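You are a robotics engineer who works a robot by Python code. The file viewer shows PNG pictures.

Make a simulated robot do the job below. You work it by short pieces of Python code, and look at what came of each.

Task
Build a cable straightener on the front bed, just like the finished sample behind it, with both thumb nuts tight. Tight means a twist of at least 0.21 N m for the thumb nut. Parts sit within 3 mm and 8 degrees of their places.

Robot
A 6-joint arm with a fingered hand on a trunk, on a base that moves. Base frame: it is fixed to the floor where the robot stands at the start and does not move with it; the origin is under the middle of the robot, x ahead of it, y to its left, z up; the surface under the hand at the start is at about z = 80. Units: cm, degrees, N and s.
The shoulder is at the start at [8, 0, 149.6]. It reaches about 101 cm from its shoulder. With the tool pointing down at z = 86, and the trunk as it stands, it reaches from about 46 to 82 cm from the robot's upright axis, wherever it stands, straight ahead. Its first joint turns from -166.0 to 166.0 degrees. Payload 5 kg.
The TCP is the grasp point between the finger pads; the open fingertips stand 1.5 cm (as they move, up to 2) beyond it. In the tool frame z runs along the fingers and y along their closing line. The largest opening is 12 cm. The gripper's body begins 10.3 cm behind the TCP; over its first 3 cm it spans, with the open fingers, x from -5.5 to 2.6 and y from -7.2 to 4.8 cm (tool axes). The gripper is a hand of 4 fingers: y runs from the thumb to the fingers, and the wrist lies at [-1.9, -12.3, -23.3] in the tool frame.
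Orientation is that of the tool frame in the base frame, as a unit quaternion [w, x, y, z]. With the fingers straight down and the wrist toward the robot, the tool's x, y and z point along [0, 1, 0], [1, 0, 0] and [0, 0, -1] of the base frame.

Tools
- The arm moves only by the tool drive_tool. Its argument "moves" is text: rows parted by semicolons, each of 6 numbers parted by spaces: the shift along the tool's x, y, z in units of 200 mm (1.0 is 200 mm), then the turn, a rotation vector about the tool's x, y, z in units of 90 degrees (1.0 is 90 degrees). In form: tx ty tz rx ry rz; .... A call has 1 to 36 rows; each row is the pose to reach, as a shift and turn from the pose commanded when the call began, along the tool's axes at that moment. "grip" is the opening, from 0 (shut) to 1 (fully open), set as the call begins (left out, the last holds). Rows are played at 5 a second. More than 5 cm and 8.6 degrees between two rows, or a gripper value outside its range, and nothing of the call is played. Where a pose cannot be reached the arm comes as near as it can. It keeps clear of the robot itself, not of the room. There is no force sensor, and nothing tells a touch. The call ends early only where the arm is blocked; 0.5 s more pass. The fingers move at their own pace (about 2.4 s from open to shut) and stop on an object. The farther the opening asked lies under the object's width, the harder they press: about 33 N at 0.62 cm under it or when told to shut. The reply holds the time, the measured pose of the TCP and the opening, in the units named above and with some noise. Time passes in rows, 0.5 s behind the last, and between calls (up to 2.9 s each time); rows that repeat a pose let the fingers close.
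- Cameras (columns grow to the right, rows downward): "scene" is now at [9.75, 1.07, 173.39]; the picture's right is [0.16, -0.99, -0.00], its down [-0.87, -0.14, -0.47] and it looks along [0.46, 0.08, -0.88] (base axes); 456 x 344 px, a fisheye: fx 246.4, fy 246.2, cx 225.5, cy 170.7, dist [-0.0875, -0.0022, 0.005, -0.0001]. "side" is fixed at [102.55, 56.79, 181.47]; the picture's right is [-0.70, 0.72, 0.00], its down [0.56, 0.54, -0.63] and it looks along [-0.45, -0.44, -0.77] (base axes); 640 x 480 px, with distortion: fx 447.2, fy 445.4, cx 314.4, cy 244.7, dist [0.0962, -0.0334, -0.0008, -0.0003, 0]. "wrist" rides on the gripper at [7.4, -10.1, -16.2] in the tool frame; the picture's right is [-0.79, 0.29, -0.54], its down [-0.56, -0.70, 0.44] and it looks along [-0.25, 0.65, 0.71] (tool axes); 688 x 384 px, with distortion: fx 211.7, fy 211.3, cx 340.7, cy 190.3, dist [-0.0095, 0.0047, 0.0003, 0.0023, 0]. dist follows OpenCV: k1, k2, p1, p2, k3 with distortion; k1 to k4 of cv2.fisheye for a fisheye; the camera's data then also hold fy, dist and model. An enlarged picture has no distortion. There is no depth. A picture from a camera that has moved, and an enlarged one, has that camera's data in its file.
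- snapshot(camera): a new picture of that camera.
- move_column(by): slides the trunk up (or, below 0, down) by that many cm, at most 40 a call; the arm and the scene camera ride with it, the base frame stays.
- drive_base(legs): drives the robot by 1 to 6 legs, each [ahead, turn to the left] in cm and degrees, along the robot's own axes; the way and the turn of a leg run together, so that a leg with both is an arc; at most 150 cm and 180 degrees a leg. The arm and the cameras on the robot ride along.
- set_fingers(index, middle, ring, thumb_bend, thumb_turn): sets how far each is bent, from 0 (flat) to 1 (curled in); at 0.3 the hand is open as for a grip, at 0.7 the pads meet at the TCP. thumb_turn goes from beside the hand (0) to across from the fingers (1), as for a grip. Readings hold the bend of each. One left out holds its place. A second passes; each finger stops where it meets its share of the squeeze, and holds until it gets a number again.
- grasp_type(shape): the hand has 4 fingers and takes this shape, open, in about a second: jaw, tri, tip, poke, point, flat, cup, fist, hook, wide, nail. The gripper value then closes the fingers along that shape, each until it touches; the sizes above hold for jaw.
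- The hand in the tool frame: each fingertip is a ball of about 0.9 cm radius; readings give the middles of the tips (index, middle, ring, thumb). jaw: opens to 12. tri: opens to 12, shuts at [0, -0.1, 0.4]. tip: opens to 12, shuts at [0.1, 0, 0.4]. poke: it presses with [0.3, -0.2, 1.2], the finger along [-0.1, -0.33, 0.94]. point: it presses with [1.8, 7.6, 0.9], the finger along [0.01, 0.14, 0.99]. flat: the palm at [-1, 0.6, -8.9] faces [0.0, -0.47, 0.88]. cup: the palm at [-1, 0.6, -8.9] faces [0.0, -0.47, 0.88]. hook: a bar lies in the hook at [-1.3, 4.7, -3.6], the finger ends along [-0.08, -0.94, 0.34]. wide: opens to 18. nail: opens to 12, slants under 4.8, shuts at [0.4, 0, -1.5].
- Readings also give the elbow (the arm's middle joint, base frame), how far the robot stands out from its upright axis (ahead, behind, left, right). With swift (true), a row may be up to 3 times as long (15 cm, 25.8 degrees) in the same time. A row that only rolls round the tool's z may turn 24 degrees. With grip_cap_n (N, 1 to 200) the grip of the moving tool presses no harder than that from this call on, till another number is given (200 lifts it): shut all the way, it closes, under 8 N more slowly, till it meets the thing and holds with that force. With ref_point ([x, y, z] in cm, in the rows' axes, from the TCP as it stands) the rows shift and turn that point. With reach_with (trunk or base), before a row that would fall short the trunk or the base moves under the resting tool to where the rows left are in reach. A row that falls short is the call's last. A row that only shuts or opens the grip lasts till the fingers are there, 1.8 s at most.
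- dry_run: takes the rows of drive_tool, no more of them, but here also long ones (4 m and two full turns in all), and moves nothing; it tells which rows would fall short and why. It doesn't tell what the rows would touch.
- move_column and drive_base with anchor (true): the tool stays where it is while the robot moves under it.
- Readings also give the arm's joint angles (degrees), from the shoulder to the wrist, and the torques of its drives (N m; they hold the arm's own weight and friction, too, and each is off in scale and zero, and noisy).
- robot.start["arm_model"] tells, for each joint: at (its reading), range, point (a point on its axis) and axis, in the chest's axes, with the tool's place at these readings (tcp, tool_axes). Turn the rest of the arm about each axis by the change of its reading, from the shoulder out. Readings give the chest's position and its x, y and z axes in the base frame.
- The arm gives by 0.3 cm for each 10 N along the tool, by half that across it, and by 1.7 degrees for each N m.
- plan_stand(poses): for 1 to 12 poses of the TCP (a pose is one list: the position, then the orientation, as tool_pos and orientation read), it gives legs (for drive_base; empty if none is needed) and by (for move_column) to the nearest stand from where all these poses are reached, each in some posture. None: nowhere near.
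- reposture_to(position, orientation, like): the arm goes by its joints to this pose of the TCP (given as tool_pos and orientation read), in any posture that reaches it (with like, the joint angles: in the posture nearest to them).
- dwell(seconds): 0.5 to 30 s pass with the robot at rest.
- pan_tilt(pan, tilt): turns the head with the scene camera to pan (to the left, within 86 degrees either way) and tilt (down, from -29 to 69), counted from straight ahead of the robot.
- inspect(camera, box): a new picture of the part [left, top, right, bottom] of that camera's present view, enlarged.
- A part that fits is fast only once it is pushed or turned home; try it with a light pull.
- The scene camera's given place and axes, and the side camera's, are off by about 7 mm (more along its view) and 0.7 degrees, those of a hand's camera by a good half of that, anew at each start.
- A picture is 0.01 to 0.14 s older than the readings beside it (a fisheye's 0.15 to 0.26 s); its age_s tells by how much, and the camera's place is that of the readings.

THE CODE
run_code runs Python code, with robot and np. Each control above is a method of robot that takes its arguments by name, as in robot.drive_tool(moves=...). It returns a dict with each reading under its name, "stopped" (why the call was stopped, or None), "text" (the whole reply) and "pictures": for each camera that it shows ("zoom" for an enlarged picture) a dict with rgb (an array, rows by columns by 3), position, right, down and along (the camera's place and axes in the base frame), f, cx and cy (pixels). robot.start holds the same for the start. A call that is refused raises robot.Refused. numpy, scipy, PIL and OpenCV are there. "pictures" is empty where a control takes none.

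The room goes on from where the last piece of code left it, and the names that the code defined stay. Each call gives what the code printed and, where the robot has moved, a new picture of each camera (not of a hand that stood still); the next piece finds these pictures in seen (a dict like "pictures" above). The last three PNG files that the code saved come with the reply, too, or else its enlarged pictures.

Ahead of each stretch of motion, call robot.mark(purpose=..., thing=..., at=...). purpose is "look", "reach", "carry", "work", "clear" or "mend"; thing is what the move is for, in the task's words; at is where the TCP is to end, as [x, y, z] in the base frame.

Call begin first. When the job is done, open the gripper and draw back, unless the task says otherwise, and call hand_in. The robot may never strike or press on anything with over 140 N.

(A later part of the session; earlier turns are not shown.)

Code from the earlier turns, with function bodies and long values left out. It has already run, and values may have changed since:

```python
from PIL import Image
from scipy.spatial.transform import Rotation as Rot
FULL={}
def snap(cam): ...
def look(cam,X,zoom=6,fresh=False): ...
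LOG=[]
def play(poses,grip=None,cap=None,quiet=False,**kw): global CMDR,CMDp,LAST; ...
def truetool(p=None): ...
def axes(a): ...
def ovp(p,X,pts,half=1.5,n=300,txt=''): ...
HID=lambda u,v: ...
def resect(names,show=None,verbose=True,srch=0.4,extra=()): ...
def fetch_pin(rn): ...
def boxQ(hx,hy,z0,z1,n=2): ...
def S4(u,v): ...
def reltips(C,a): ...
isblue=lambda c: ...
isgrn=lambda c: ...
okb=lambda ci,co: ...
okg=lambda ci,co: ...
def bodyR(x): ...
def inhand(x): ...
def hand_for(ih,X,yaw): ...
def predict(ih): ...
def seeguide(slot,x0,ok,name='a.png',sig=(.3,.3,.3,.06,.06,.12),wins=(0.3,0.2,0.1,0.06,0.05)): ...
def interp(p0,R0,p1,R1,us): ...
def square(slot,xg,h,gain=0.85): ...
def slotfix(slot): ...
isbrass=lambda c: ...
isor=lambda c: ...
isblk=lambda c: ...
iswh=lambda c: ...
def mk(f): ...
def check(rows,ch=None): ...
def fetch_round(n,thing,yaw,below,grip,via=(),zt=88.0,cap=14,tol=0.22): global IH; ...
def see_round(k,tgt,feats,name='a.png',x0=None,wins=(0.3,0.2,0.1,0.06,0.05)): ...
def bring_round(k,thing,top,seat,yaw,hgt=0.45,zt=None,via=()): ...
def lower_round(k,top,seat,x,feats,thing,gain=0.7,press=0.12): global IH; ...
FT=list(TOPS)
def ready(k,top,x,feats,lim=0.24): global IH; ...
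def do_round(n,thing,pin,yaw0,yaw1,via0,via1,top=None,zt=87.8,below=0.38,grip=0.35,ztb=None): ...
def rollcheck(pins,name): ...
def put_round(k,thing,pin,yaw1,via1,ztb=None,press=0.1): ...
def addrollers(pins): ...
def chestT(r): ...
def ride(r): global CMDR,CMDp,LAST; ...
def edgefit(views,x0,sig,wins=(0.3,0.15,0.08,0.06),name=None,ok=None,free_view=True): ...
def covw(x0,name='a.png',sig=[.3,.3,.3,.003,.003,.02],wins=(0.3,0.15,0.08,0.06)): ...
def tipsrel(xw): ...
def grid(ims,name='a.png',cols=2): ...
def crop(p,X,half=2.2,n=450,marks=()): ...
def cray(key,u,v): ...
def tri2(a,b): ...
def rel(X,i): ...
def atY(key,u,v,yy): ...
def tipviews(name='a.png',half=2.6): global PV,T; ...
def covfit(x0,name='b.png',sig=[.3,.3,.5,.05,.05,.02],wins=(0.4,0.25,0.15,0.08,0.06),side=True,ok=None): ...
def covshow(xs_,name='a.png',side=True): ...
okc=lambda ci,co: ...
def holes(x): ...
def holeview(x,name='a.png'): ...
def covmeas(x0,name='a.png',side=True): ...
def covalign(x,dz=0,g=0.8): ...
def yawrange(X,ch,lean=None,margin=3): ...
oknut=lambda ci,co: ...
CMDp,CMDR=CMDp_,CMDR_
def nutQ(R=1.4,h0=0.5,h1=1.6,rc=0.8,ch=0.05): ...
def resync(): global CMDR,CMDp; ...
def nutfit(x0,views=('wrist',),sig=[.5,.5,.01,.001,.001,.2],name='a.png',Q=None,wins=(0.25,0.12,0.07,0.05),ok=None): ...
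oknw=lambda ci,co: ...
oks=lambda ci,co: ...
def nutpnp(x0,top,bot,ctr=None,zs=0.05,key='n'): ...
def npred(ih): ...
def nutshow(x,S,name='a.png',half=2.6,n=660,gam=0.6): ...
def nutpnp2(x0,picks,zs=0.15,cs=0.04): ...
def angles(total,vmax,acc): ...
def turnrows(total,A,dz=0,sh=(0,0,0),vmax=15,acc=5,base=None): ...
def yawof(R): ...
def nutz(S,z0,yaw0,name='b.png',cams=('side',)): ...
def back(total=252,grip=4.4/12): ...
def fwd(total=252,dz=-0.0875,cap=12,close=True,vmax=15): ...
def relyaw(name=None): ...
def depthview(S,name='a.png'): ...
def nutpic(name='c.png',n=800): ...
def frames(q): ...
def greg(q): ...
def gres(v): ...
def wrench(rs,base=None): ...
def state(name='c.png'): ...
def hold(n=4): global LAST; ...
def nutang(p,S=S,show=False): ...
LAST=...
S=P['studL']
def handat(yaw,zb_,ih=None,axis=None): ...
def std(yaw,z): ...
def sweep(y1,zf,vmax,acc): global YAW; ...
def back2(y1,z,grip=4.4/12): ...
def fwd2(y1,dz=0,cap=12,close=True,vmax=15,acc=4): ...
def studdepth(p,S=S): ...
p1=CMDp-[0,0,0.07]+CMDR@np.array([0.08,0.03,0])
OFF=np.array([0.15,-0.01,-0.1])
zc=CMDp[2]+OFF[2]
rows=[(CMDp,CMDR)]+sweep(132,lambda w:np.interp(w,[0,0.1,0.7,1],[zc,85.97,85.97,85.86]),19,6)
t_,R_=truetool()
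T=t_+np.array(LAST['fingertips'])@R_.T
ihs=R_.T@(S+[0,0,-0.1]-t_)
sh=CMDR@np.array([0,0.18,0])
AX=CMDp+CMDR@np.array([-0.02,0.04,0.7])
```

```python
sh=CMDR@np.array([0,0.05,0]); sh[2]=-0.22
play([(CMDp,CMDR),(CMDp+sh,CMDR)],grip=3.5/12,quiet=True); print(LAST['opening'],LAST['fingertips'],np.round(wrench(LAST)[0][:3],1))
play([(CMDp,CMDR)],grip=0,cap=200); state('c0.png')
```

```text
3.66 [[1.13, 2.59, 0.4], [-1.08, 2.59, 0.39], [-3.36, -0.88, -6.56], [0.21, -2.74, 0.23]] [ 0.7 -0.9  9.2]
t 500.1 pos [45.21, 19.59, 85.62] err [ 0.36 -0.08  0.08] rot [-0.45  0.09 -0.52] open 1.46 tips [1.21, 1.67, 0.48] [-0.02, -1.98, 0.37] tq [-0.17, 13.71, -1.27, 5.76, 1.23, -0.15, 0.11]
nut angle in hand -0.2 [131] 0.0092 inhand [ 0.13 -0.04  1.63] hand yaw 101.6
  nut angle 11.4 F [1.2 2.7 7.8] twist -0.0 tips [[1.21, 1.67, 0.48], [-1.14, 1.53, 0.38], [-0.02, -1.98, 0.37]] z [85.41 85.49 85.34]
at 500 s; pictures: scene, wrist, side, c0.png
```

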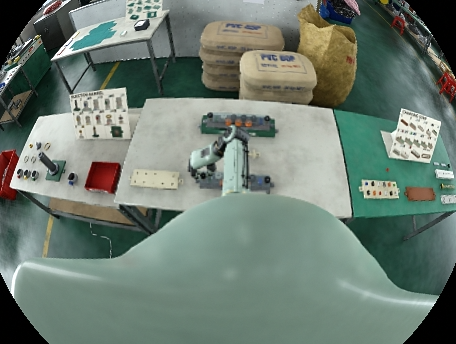

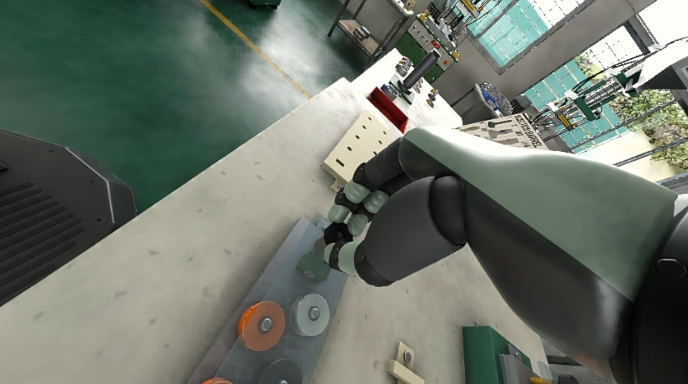

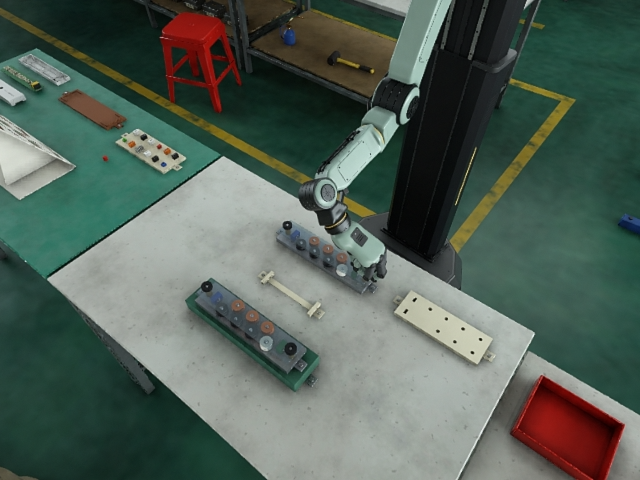

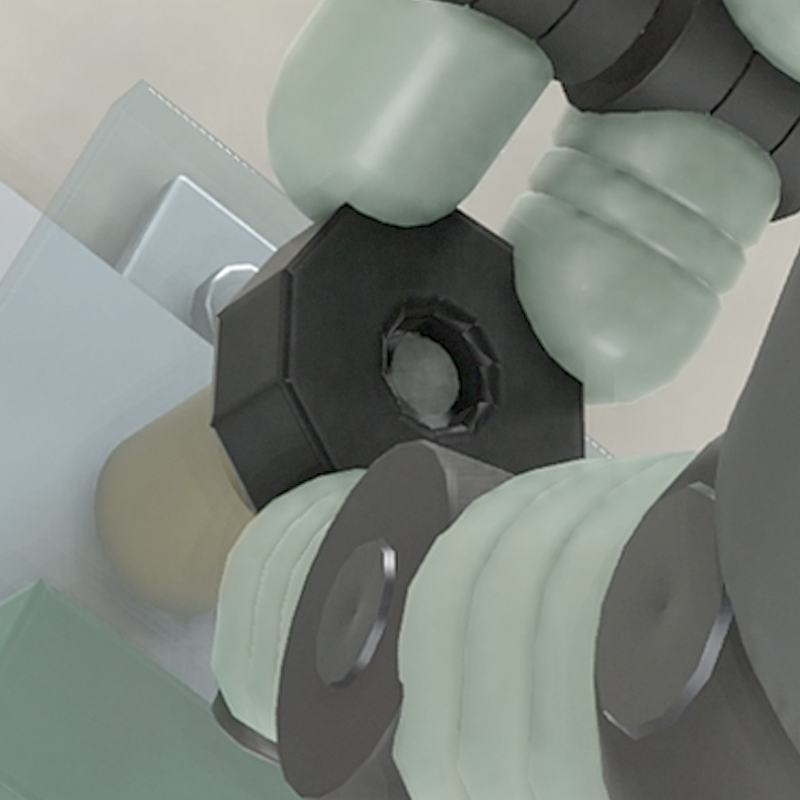

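```python
AX=CMDp+CMDR@np.array([-0.02,0.04,0.7])
play(turnrows(-30,AX,sh=(-0.05,0,0.15),vmax=9,acc=4)); state('c1.png')
```

```text
t 501.6 pos [44.91, 19.55, 85.65] err [ 0.15 -0.14 -0.04] rot [-0.32 -0.14 -0.08] open 1.4 tips [1.12, 1.54, 0.35] [-0.41, -1.86, 0.33] tq [-1.61, 12.67, -0.81, 8.52, 1.71, 0.43, 0.33]
nut angle in hand 10.8 [116] 0.0047 inhand [-0.   -0.03  1.56] hand yaw 71.9
  nut angle -7.3 F [1.8 3.4 4.5] twist 0.14 tips [[1.12, 1.54, 0.35], [-1.52, 1.46, 0.39], [-0.41, -1.86, 0.33]] z [85.43 85.39 85.28]
at 502 s; pictures: scene, wrist, side, c1.png
```

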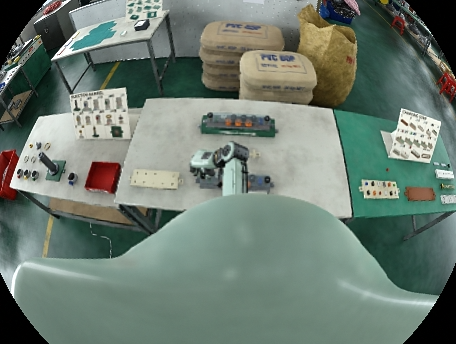

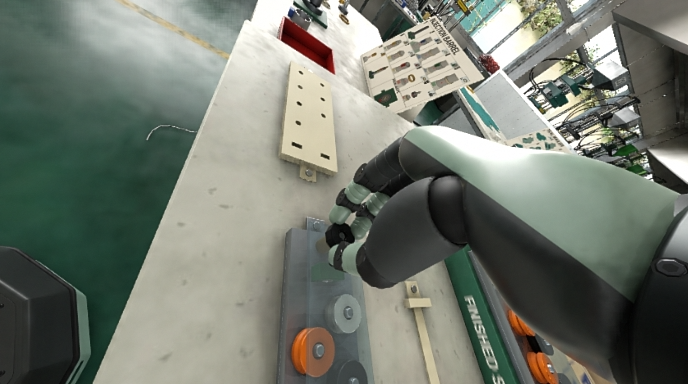

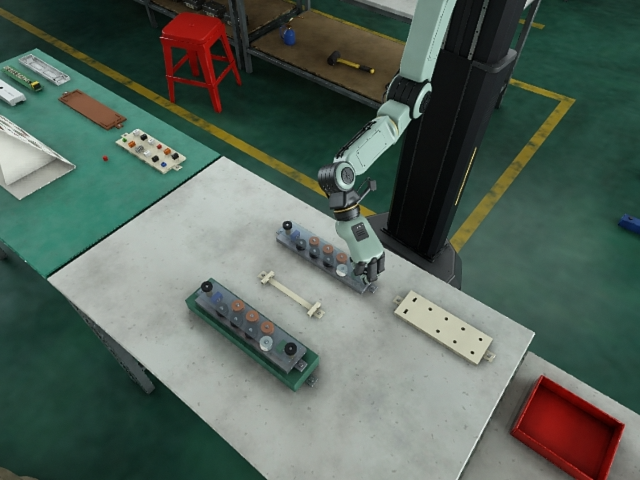

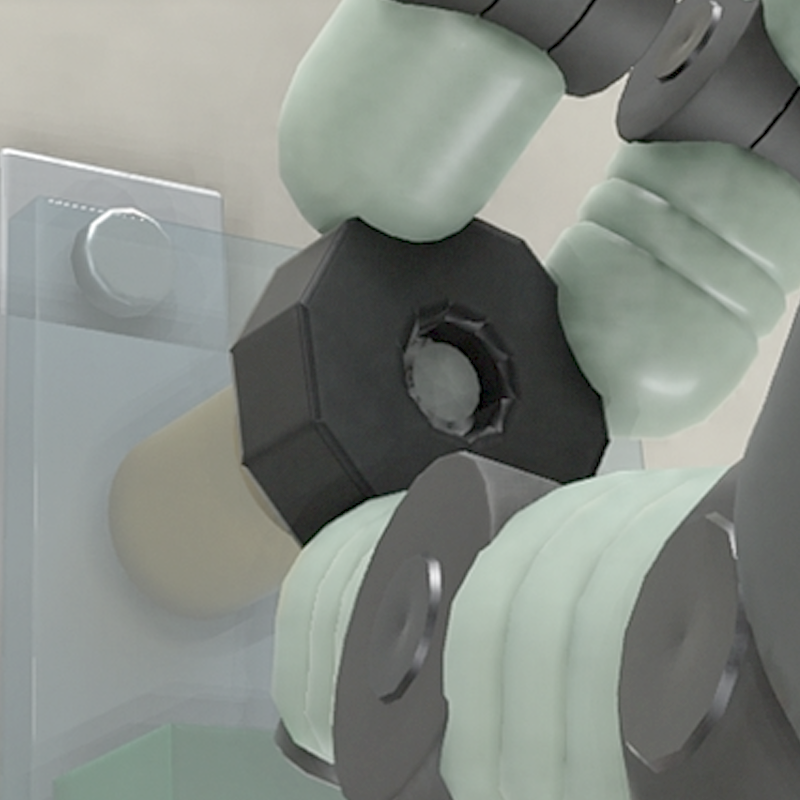

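```python
play(turnrows(-28,AX,sh=(0.03,-0.03,0.06),vmax=9,acc=4)); state('c1.png')
```

```text
t 503.1 pos [44.95, 19.53, 85.61] err [ 0.18 -0.18 -0.14] rot [-0.29  0.11  0.2 ] open 1.29 tips [1.27, 1.64, 0.46] [-0.56, -1.86, 0.38] tq [-2.61, 9.61, -0.86, 9.71, 2.25, 0.58, 0.56]
nut angle in hand -10.3 [115] 0.0049 inhand [ 0.15 -0.    1.54] hand yaw 44.1
  nut angle 15.7 F [6.3 2.  1.7] twist 0.18 tips [[1.27, 1.64, 0.46], [-1.23, 1.59, 0.44], [-0.56, -1.86, 0.38]] z [85.39 85.41 85.3 ]
at 503 s; pictures: scene, wrist, side, c1.png
```

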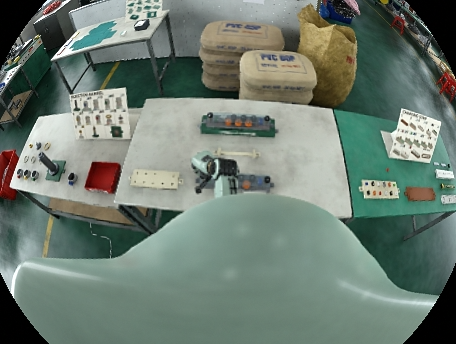

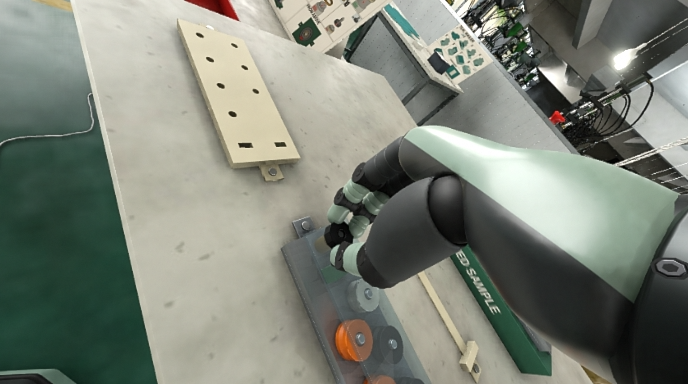

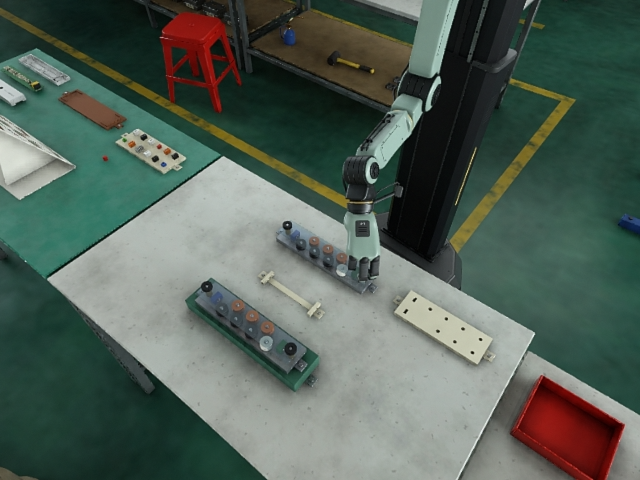

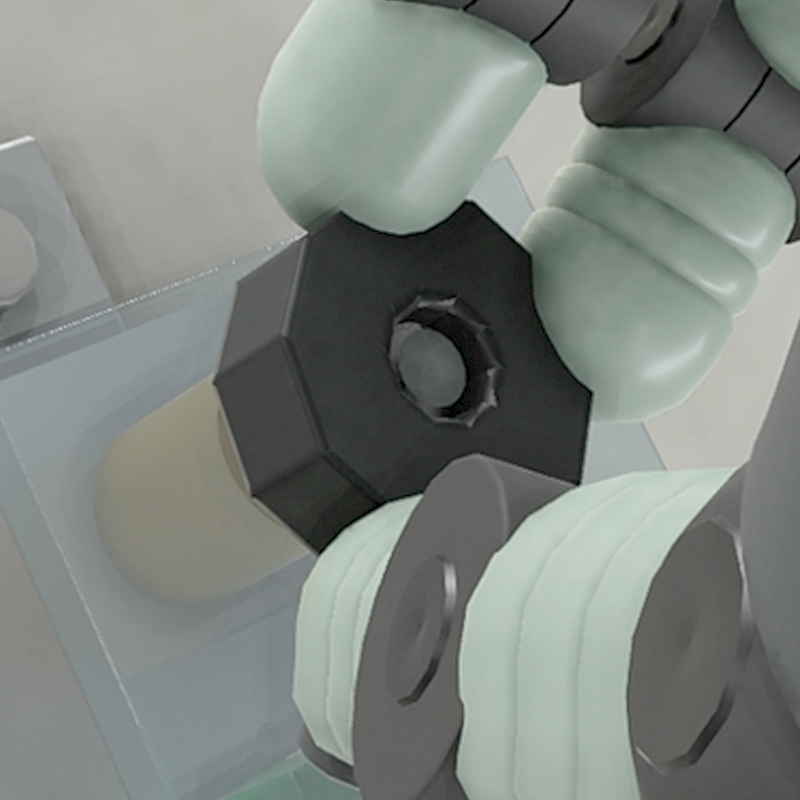

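```python
sh=CMDR@np.array([0.13,0,0]); sh[2]=0
play(turnrows(-28,AX,sh=sh,vmax=9,acc=4),grip=0); AX=AX+sh; state('c1.png')
```

```text
t 504.7 pos [45.37, 19.85, 85.54] err [ 0.7   0.   -0.21] rot [-0.03  0.   -0.38] open 0.91 tips [1.02, 1.04, 0.29] [1.8, 0.59, -0.52] tq [-1.83, 5.9, -0.88, 9.94, 1.12, -0.65, 0.17]
nut angle in hand -3.6 [90] 0.0024 inhand [-0.22 -0.29  1.76] hand yaw 15.5
  nut angle -6.1 F [  3.2 -12.8  -5.9] twist 0.04 tips [[1.02, 1.04, 0.29], [-1.13, 0.94, 0.34], [1.8, 0.59, -0.52]] z [85.34 85.28 86.12]
at 505 s; pictures: scene, wrist, side, c1.png
```

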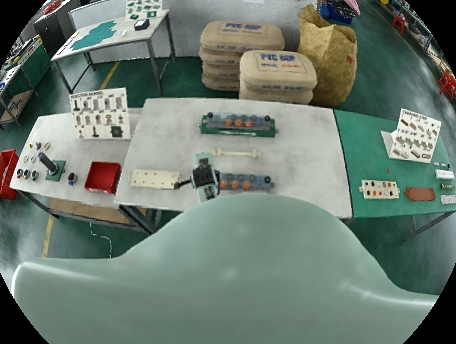

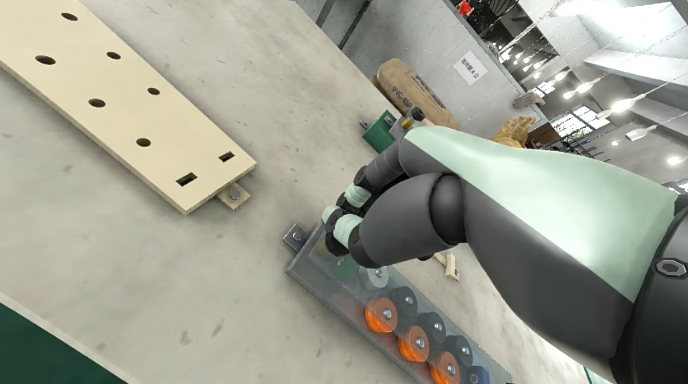

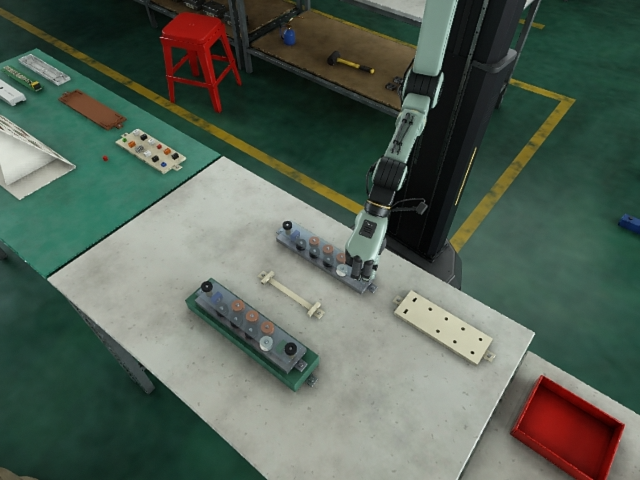

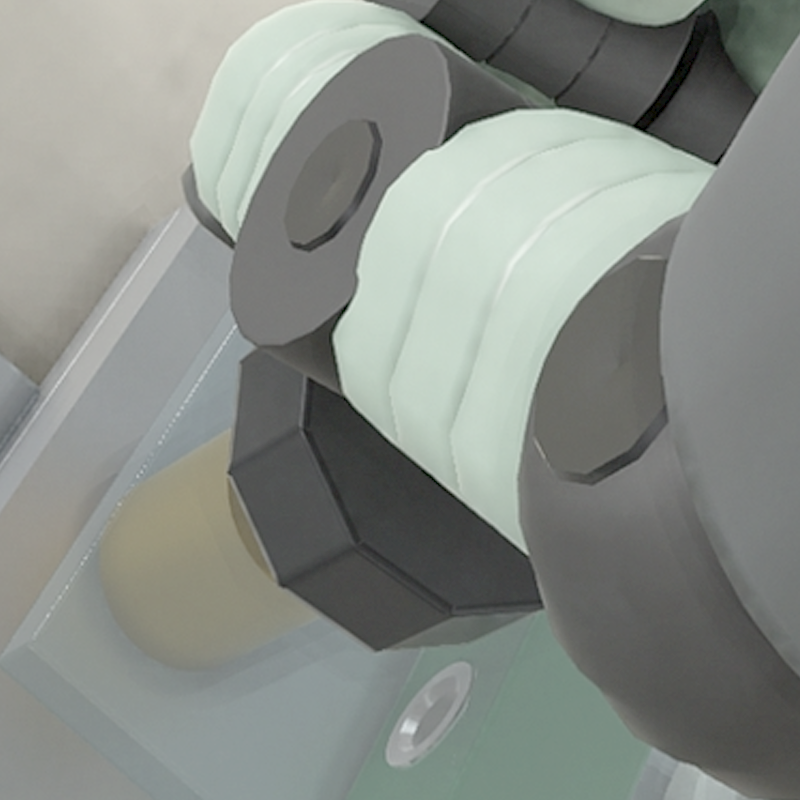

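```python
robot.mark(purpose='mend',thing='thumb nut',at=[45.1,19.55,85.7])
p0=CMDp.copy()
play([(p0,CMDR),(p0+[0,0,0.2],CMDR),(p0+[0,0,0.6],CMDR),(p0+[0,0,0.9],CMDR),(p0+[0,0,1.0],CMDR)],grip=4.3/12)
print(LAST['fingertips'])
if LAST['fingertips'][3][1]<-2.7:
    YAW=yawof(CMDR); zc=CMDp[2]+OFF[2]; OFF=np.array([0.22,-0.1,-0.08])
    rows=sweep(124,lambda w:np.interp(w,[0,0.45,1],[zc,zc-0.3,85.88]),18,6); print(check(rows)); play(rows+[rows[-1]])
    ob=resect(FT+['restL'],verbose=False); t_,R_=truetool(); T=t_+np.array(LAST['fingertips'])@R_.T
    ihs=R_.T@(S+[0,0,-0.1]-t_); print('stud axis in hand',np.round(ihs,2),'true z',round(t_[2],2),np.round(T[:,2],2),np.round(t_-CMDp,2))
state('c0.png')
```

```text
t 506.8 pos [44.69, 19.77, 86.48] err [ 0.02 -0.08 -0.27] rot [ 0.02  0.26 -0.47] open 4.52 tips [1.12, 2.94, 0.52] [0.03, -3.22, 0.24] tq [1.17, 10.75, -0.52, 11.08, 0.07, 1.62, 0.17]
[[1.12, 2.94, 0.52], [-1.09, 3.11, 0.47], [-3.32, -0.76, -6.57], [0.03, -3.22, 0.24]]
(np.float64(0.0), array([ -22.,   -3.,   53.,   -0.,  -98., -114.]), array([ -7.,  28.,  97.,  40., -54.,   1.]))
t 509.1 pos [45.09, 19.51, 85.86] err [ 0.15 -0.07 -0.1 ] rot [ 0.18  0.29 -0.5 ] open 4.52 tips [1.12, 2.94, 0.52] [0.03, -3.22, 0.24] tq [0.95, 21.35, -0.44, 8.6, 1.42, -0.47, 0.18]
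stud axis in hand [0.01 0.07 0.72] true z 85.91 [85.58 85.64 92.42 85.48] [ 0.23 -0.08 -0.05]
nut angle in hand -2.7 [213] 0.0038 inhand [0.1  0.02 1.83] hand yaw 123.5
  nut angle -5.2 F [-0.  -0.1 -0.8] twist 0.05 tips [[1.12, 2.94, 0.52], [-1.09, 3.11, 0.47], [0.03, -3.22, 0.24]] z [85.58 85.64 85.48]
at 509 s; pictures: scene, wrist, side, c0.png
```

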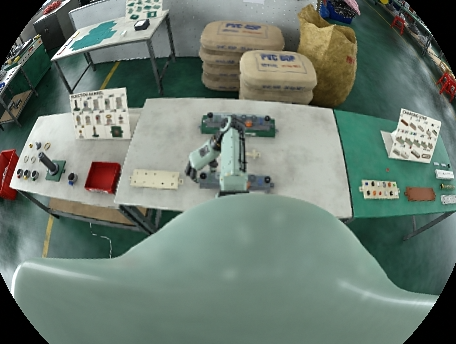

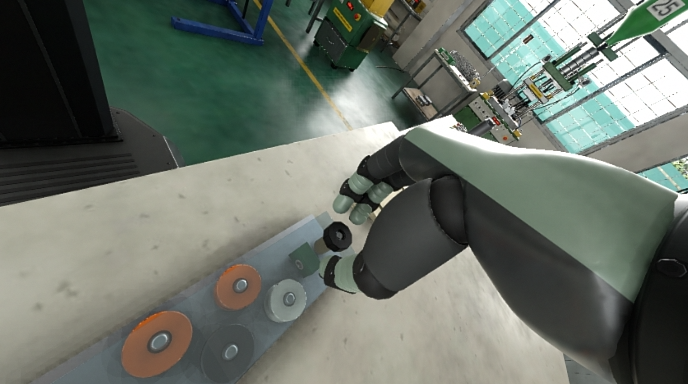

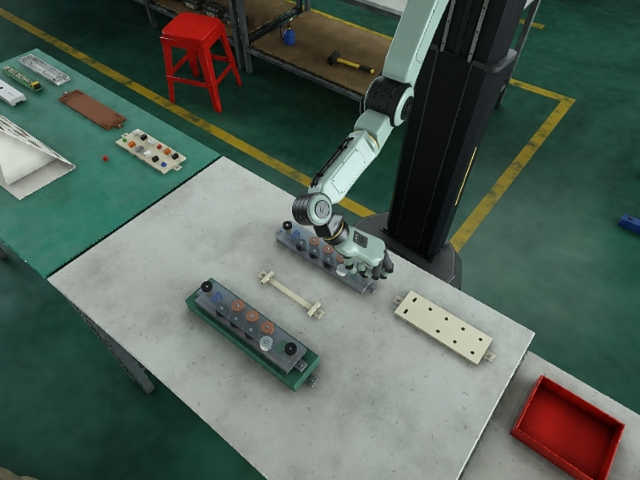

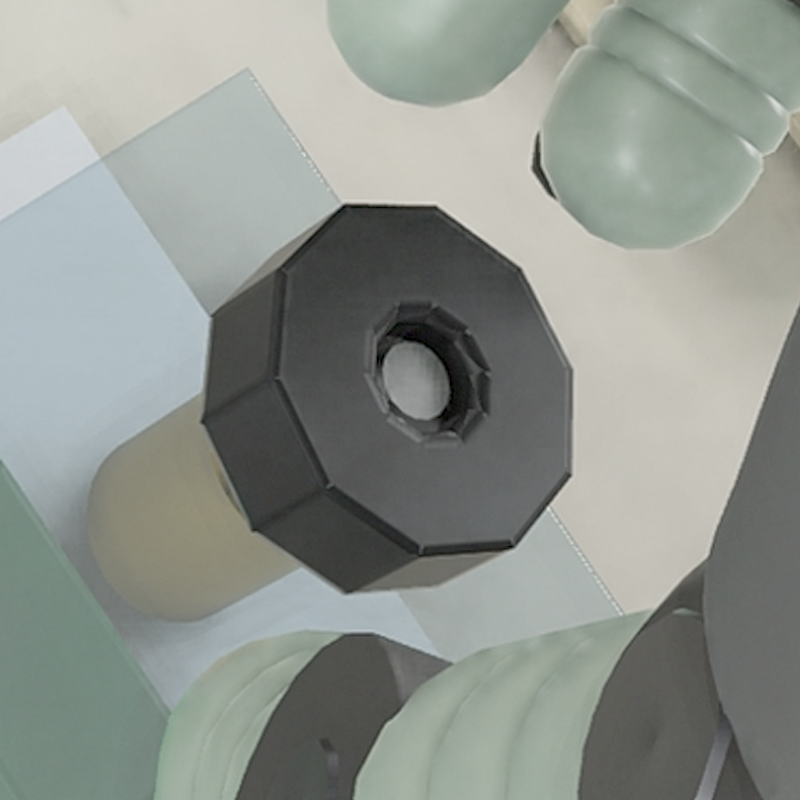

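```python
robot.mark(purpose='work',thing='thumb nut',at=[45.1,19.55,85.65])
sh=CMDR@np.array([0.04,0.0,0]); sh[2]=-0.33
play([(CMDp+sh,CMDR)],quiet=True)
play([(CMDp,CMDR)],grip=0,cap=200); state('c0.png')
AX=CMDp+CMDR@np.array([-0.05,0.02,0.7])
if LAST['fingertips'][3][1]>-2.3 and LAST['opening']<1.75:
    play(turnrows(-24,AX,sh=(0,0,0.15),vmax=8,acc=4)); state('c1.png')
```

```text
t 511.4 pos [45.13, 19.42, 85.83] err [ 0.22 -0.14  0.2 ] rot [-0.04  0.23 -0.64] open 1.38 tips [1.25, 1.49, 0.54] [-0.06, -1.84, 0.38] tq [0.6, 16.94, -0.9, 5.98, 0.6, -0.39, 0.07]
nut angle in hand 11.4 [92] 0.0065 inhand [-0.02  0.17  1.78] hand yaw 123.3
  nut angle 8.7 F [1.3 0.5 6.8] twist -0.05 tips [[1.25, 1.49, 0.54], [-1.17, 1.55, 0.43], [-0.06, -1.84, 0.38]] z [85.27 85.37 85.23]
t 513.2 pos [45.21, 19.28, 85.56] err [ 0.33 -0.29 -0.22] rot [-0.47  0.38 -0.35] open 0.38 tips [1.57, 0.98, 0.52] [-0.37, -1.11, 0.23] tq [-5.41, 13.66, -0.88, 7.35, 4.09, -2.78, 0.66]
nut angle in hand -3.8 [87] 0.004 inhand [-0.19  0.53  1.79] hand yaw 99.5
  nut angle 5.7 F [ 9.6 10.1 -3.1] twist -0.11 tips [[1.57, 0.98, 0.52], [-1.54, 0.89, 0.42], [-0.37, -1.11, 0.23]] z [85.15 85.22 85.32]
at 513 s; pictures: scene, wrist, side, c0.png, c1.png
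```

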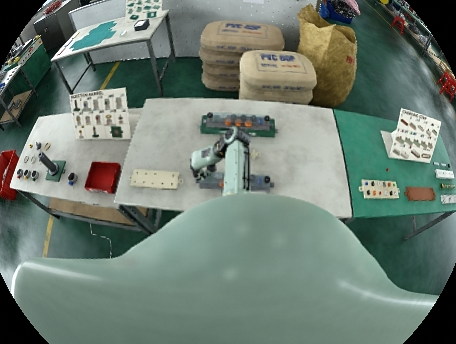

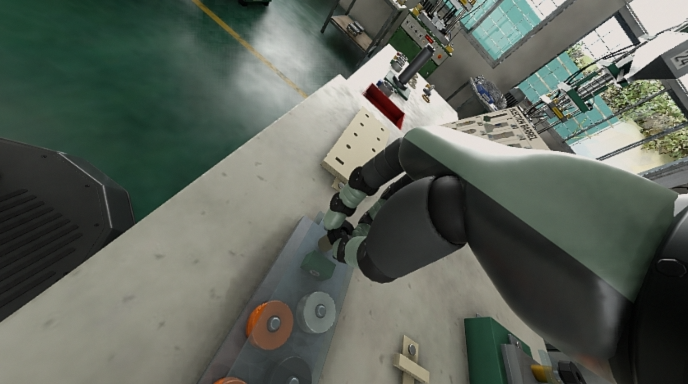

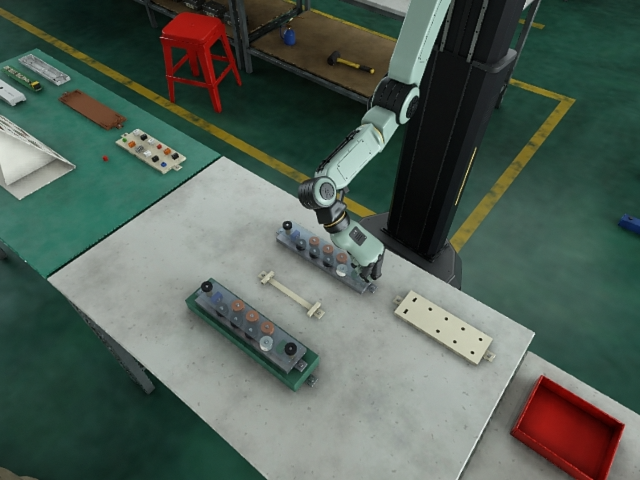

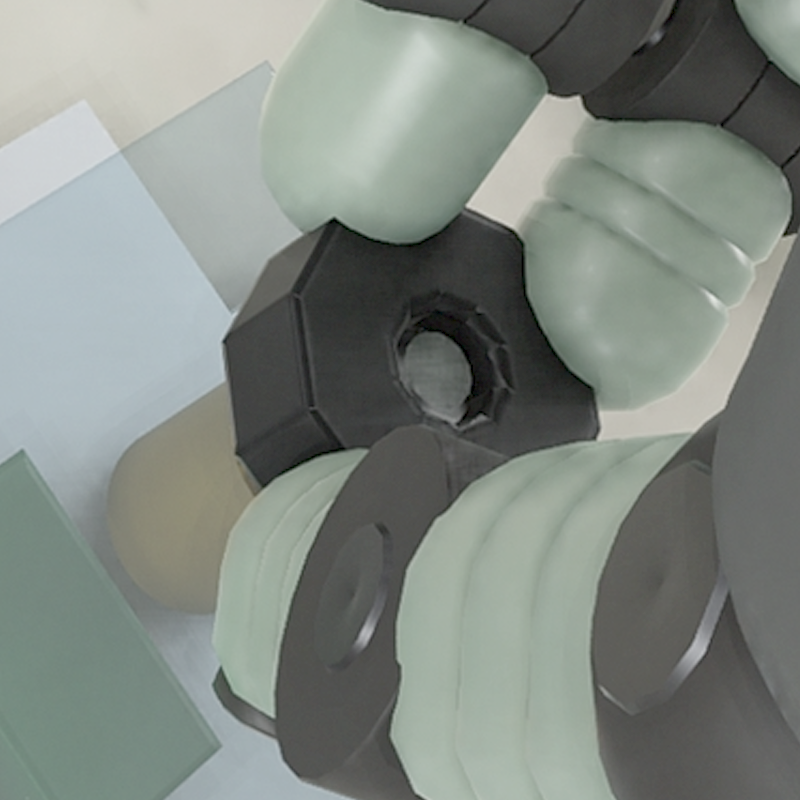

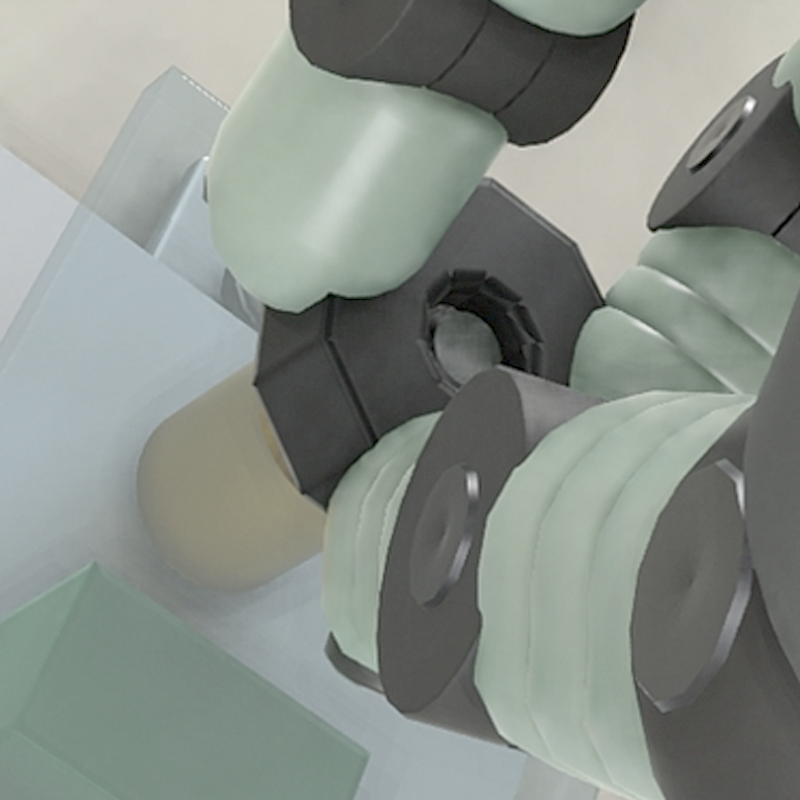

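```python
print(CMDp,yawof(CMDR),S,OFF,YAW)
print(LAST['text'])
```

```text
[44.87891036 19.5684593  85.78      ] 99.99999999999999 [45.09298675 19.58398915 85.29798909] [ 0.22 -0.1  -0.08] 124
time_s: 513.2
tool_pos: [45.21, 19.28, 85.56]
orientation: [-0.006, -0.084, 0.996, 0.024]
opening: 0.38
shape: tri
bend: [0.69, 0.7, 1.0, 0.67, 1.0]
fingertips: [[1.57, 0.98, 0.52], [-1.54, 0.89, 0.42], [-3.32, -0.49, -7.74], [-0.37, -1.11, 0.23]]
joint angles: [-6.8, 18.9, 0.0, 67.5, 39.7, -89.1, -93.8]
joint torques: [-5.41, 13.66, -0.88, 7.35, 4.09, -2.78, 0.66]
elbow: [15.92, 1.91, 114.45]
joints allow a turn about the tool's z of: [240.0, -90.0]
trunk travel left (down, up): [-79.5, 4.5]
robot x, y, heading: [-8.91, -0.24, 0.4]
stands out: [62.8, 29.6, 33.8, 33.8]
chest position: [-8.6, -0.15, 151.51]
chest axes: [[1.0, 0.0091, -0.0011], [-0.0091, 1.0, 0.0005], [0.0011, -0.0005, 1.0]]
head pan, tilt: [9.2, 61.9]
at 513 s; pictures: none, as the robot has not moved
```

```python
state('c.png')
p=look('side',S+[0,0,0.5],5); im,M=crop(p,S+[0,0,0.5],5.0,800); Image.fromarray(im).save('b.png')
snap('side'); Image.fromarray(FULL['side']['rgb']).save('a.png')
for l in LOG[-14:]:
    print(np.round(l[0],2),round(yawof(l[1]),1),l[2]['time_s'],l[2]['opening'],np.array(l[2]['fingertips'])[[0,1,3]].tolist(),np.round(wrench(l[2])[0],2))
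```

```text
nut angle in hand -4.1 [85] 0.0037 inhand [-0.2   0.53  1.79] hand yaw 99.5
  nut angle 5.4 F [ 9.6 10.1 -3.1] twist -0.11 tips [[1.57, 0.98, 0.52], [-1.54, 0.89, 0.42], [-0.37, -1.11, 0.23]] z [85.15 85.22 85.32]
[45.03 19.5  85.96] 132.0 493.8 4.26 [[1.13, 2.99, 0.5], [-1.25, 2.87, 0.4], [-0.03, -3.08, 0.42]] [-0.13 -0.1  -0.14  0.01  0.01  0.01]
[44.91 19.64 85.76] 132.0 494.5 3.36 [[1.11, 2.48, 0.59], [-1.16, 2.49, 0.43], [-0.05, -2.46, 0.24]] [-0.3   0.6   1.89  0.   -0.   -0.07]
[44.91 19.64 85.76] 132.0 495.2 2.2 [[1.1, 1.94, 0.31], [-1.21, 1.71, 0.32], [0.02, -1.86, 0.18]] [ 0.01  3.89  0.73  0.   -0.    0.14]
[44.86 19.63 85.76] 102.0 496.7 1.99 [[1.14, 1.77, 0.41], [-1.12, 1.64, 0.26], [-0.13, -1.78, 0.17]] [-1.22  5.74  3.17 -0.   -0.    0.1 ]
[44.85 19.67 85.54] 102.0 498.4 3.66 [[1.13, 2.59, 0.4], [-1.08, 2.59, 0.39], [0.21, -2.74, 0.23]] [ 0.65 -0.93  9.17 -0.   -0.   -0.06]
[44.85 19.67 85.54] 102.0 500.1 1.46 [[1.21, 1.67, 0.48], [-1.14, 1.53, 0.38], [-0.02, -1.98, 0.37]] [ 1.24  2.72  7.78 -0.01 -0.01 -0.  ]
[44.76 19.69 85.69] 72.0 501.6 1.4 [[1.12, 1.54, 0.35], [-1.52, 1.46, 0.39], [-0.41, -1.86, 0.33]] [ 1.83  3.42  4.53  0.01 -0.    0.14]
[44.77 19.71 85.75] 44.0 503.1 1.29 [[1.27, 1.64, 0.46], [-1.23, 1.59, 0.44], [-0.56, -1.86, 0.38]] [ 6.35  1.99  1.67 -0.   -0.01  0.18]
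[44.67 19.85 85.75] 16.0 504.7 0.91 [[1.02, 1.04, 0.29], [-1.13, 0.94, 0.34], [1.8, 0.59, -0.52]] [ 3.160e+00 -1.277e+01 -5.880e+00  1.000e-02 -0.000e+00  4.000e-02]
[44.67 19.85 86.75] 16.0 506.8 4.52 [[1.12, 2.94, 0.52], [-1.09, 3.11, 0.47], [0.03, -3.22, 0.24]] [ 0.14 -0.33 -1.    0.    0.01  0.04]
[44.94 19.58 85.96] 124.0 509.1 4.52 [[1.12, 2.94, 0.52], [-1.09, 3.11, 0.47], [0.03, -3.22, 0.24]] [-0.01 -0.05 -0.83  0.    0.    0.05]
[44.91 19.56 85.63] 124.0 509.5 4.52 [[1.12, 2.94, 0.52], [-1.09, 3.11, 0.47], [0.03, -3.22, 0.24]] [ 0.26  1.21  4.42 -0.01 -0.01 -0.09]
[44.91 19.56 85.63] 124.0 511.4 1.38 [[1.25, 1.49, 0.54], [-1.17, 1.55, 0.43], [-0.06, -1.84, 0.38]] [ 1.31  0.5   6.8  -0.   -0.   -0.05]
[44.88 19.57 85.78] 100.0 513.2 0.38 [[1.57, 0.98, 0.52], [-1.54, 0.89, 0.42], [-0.37, -1.11, 0.23]] [ 9.57 10.13 -3.08  0.    0.   -0.11]
at 513 s; pictures: c.png, b.png, a.png
```

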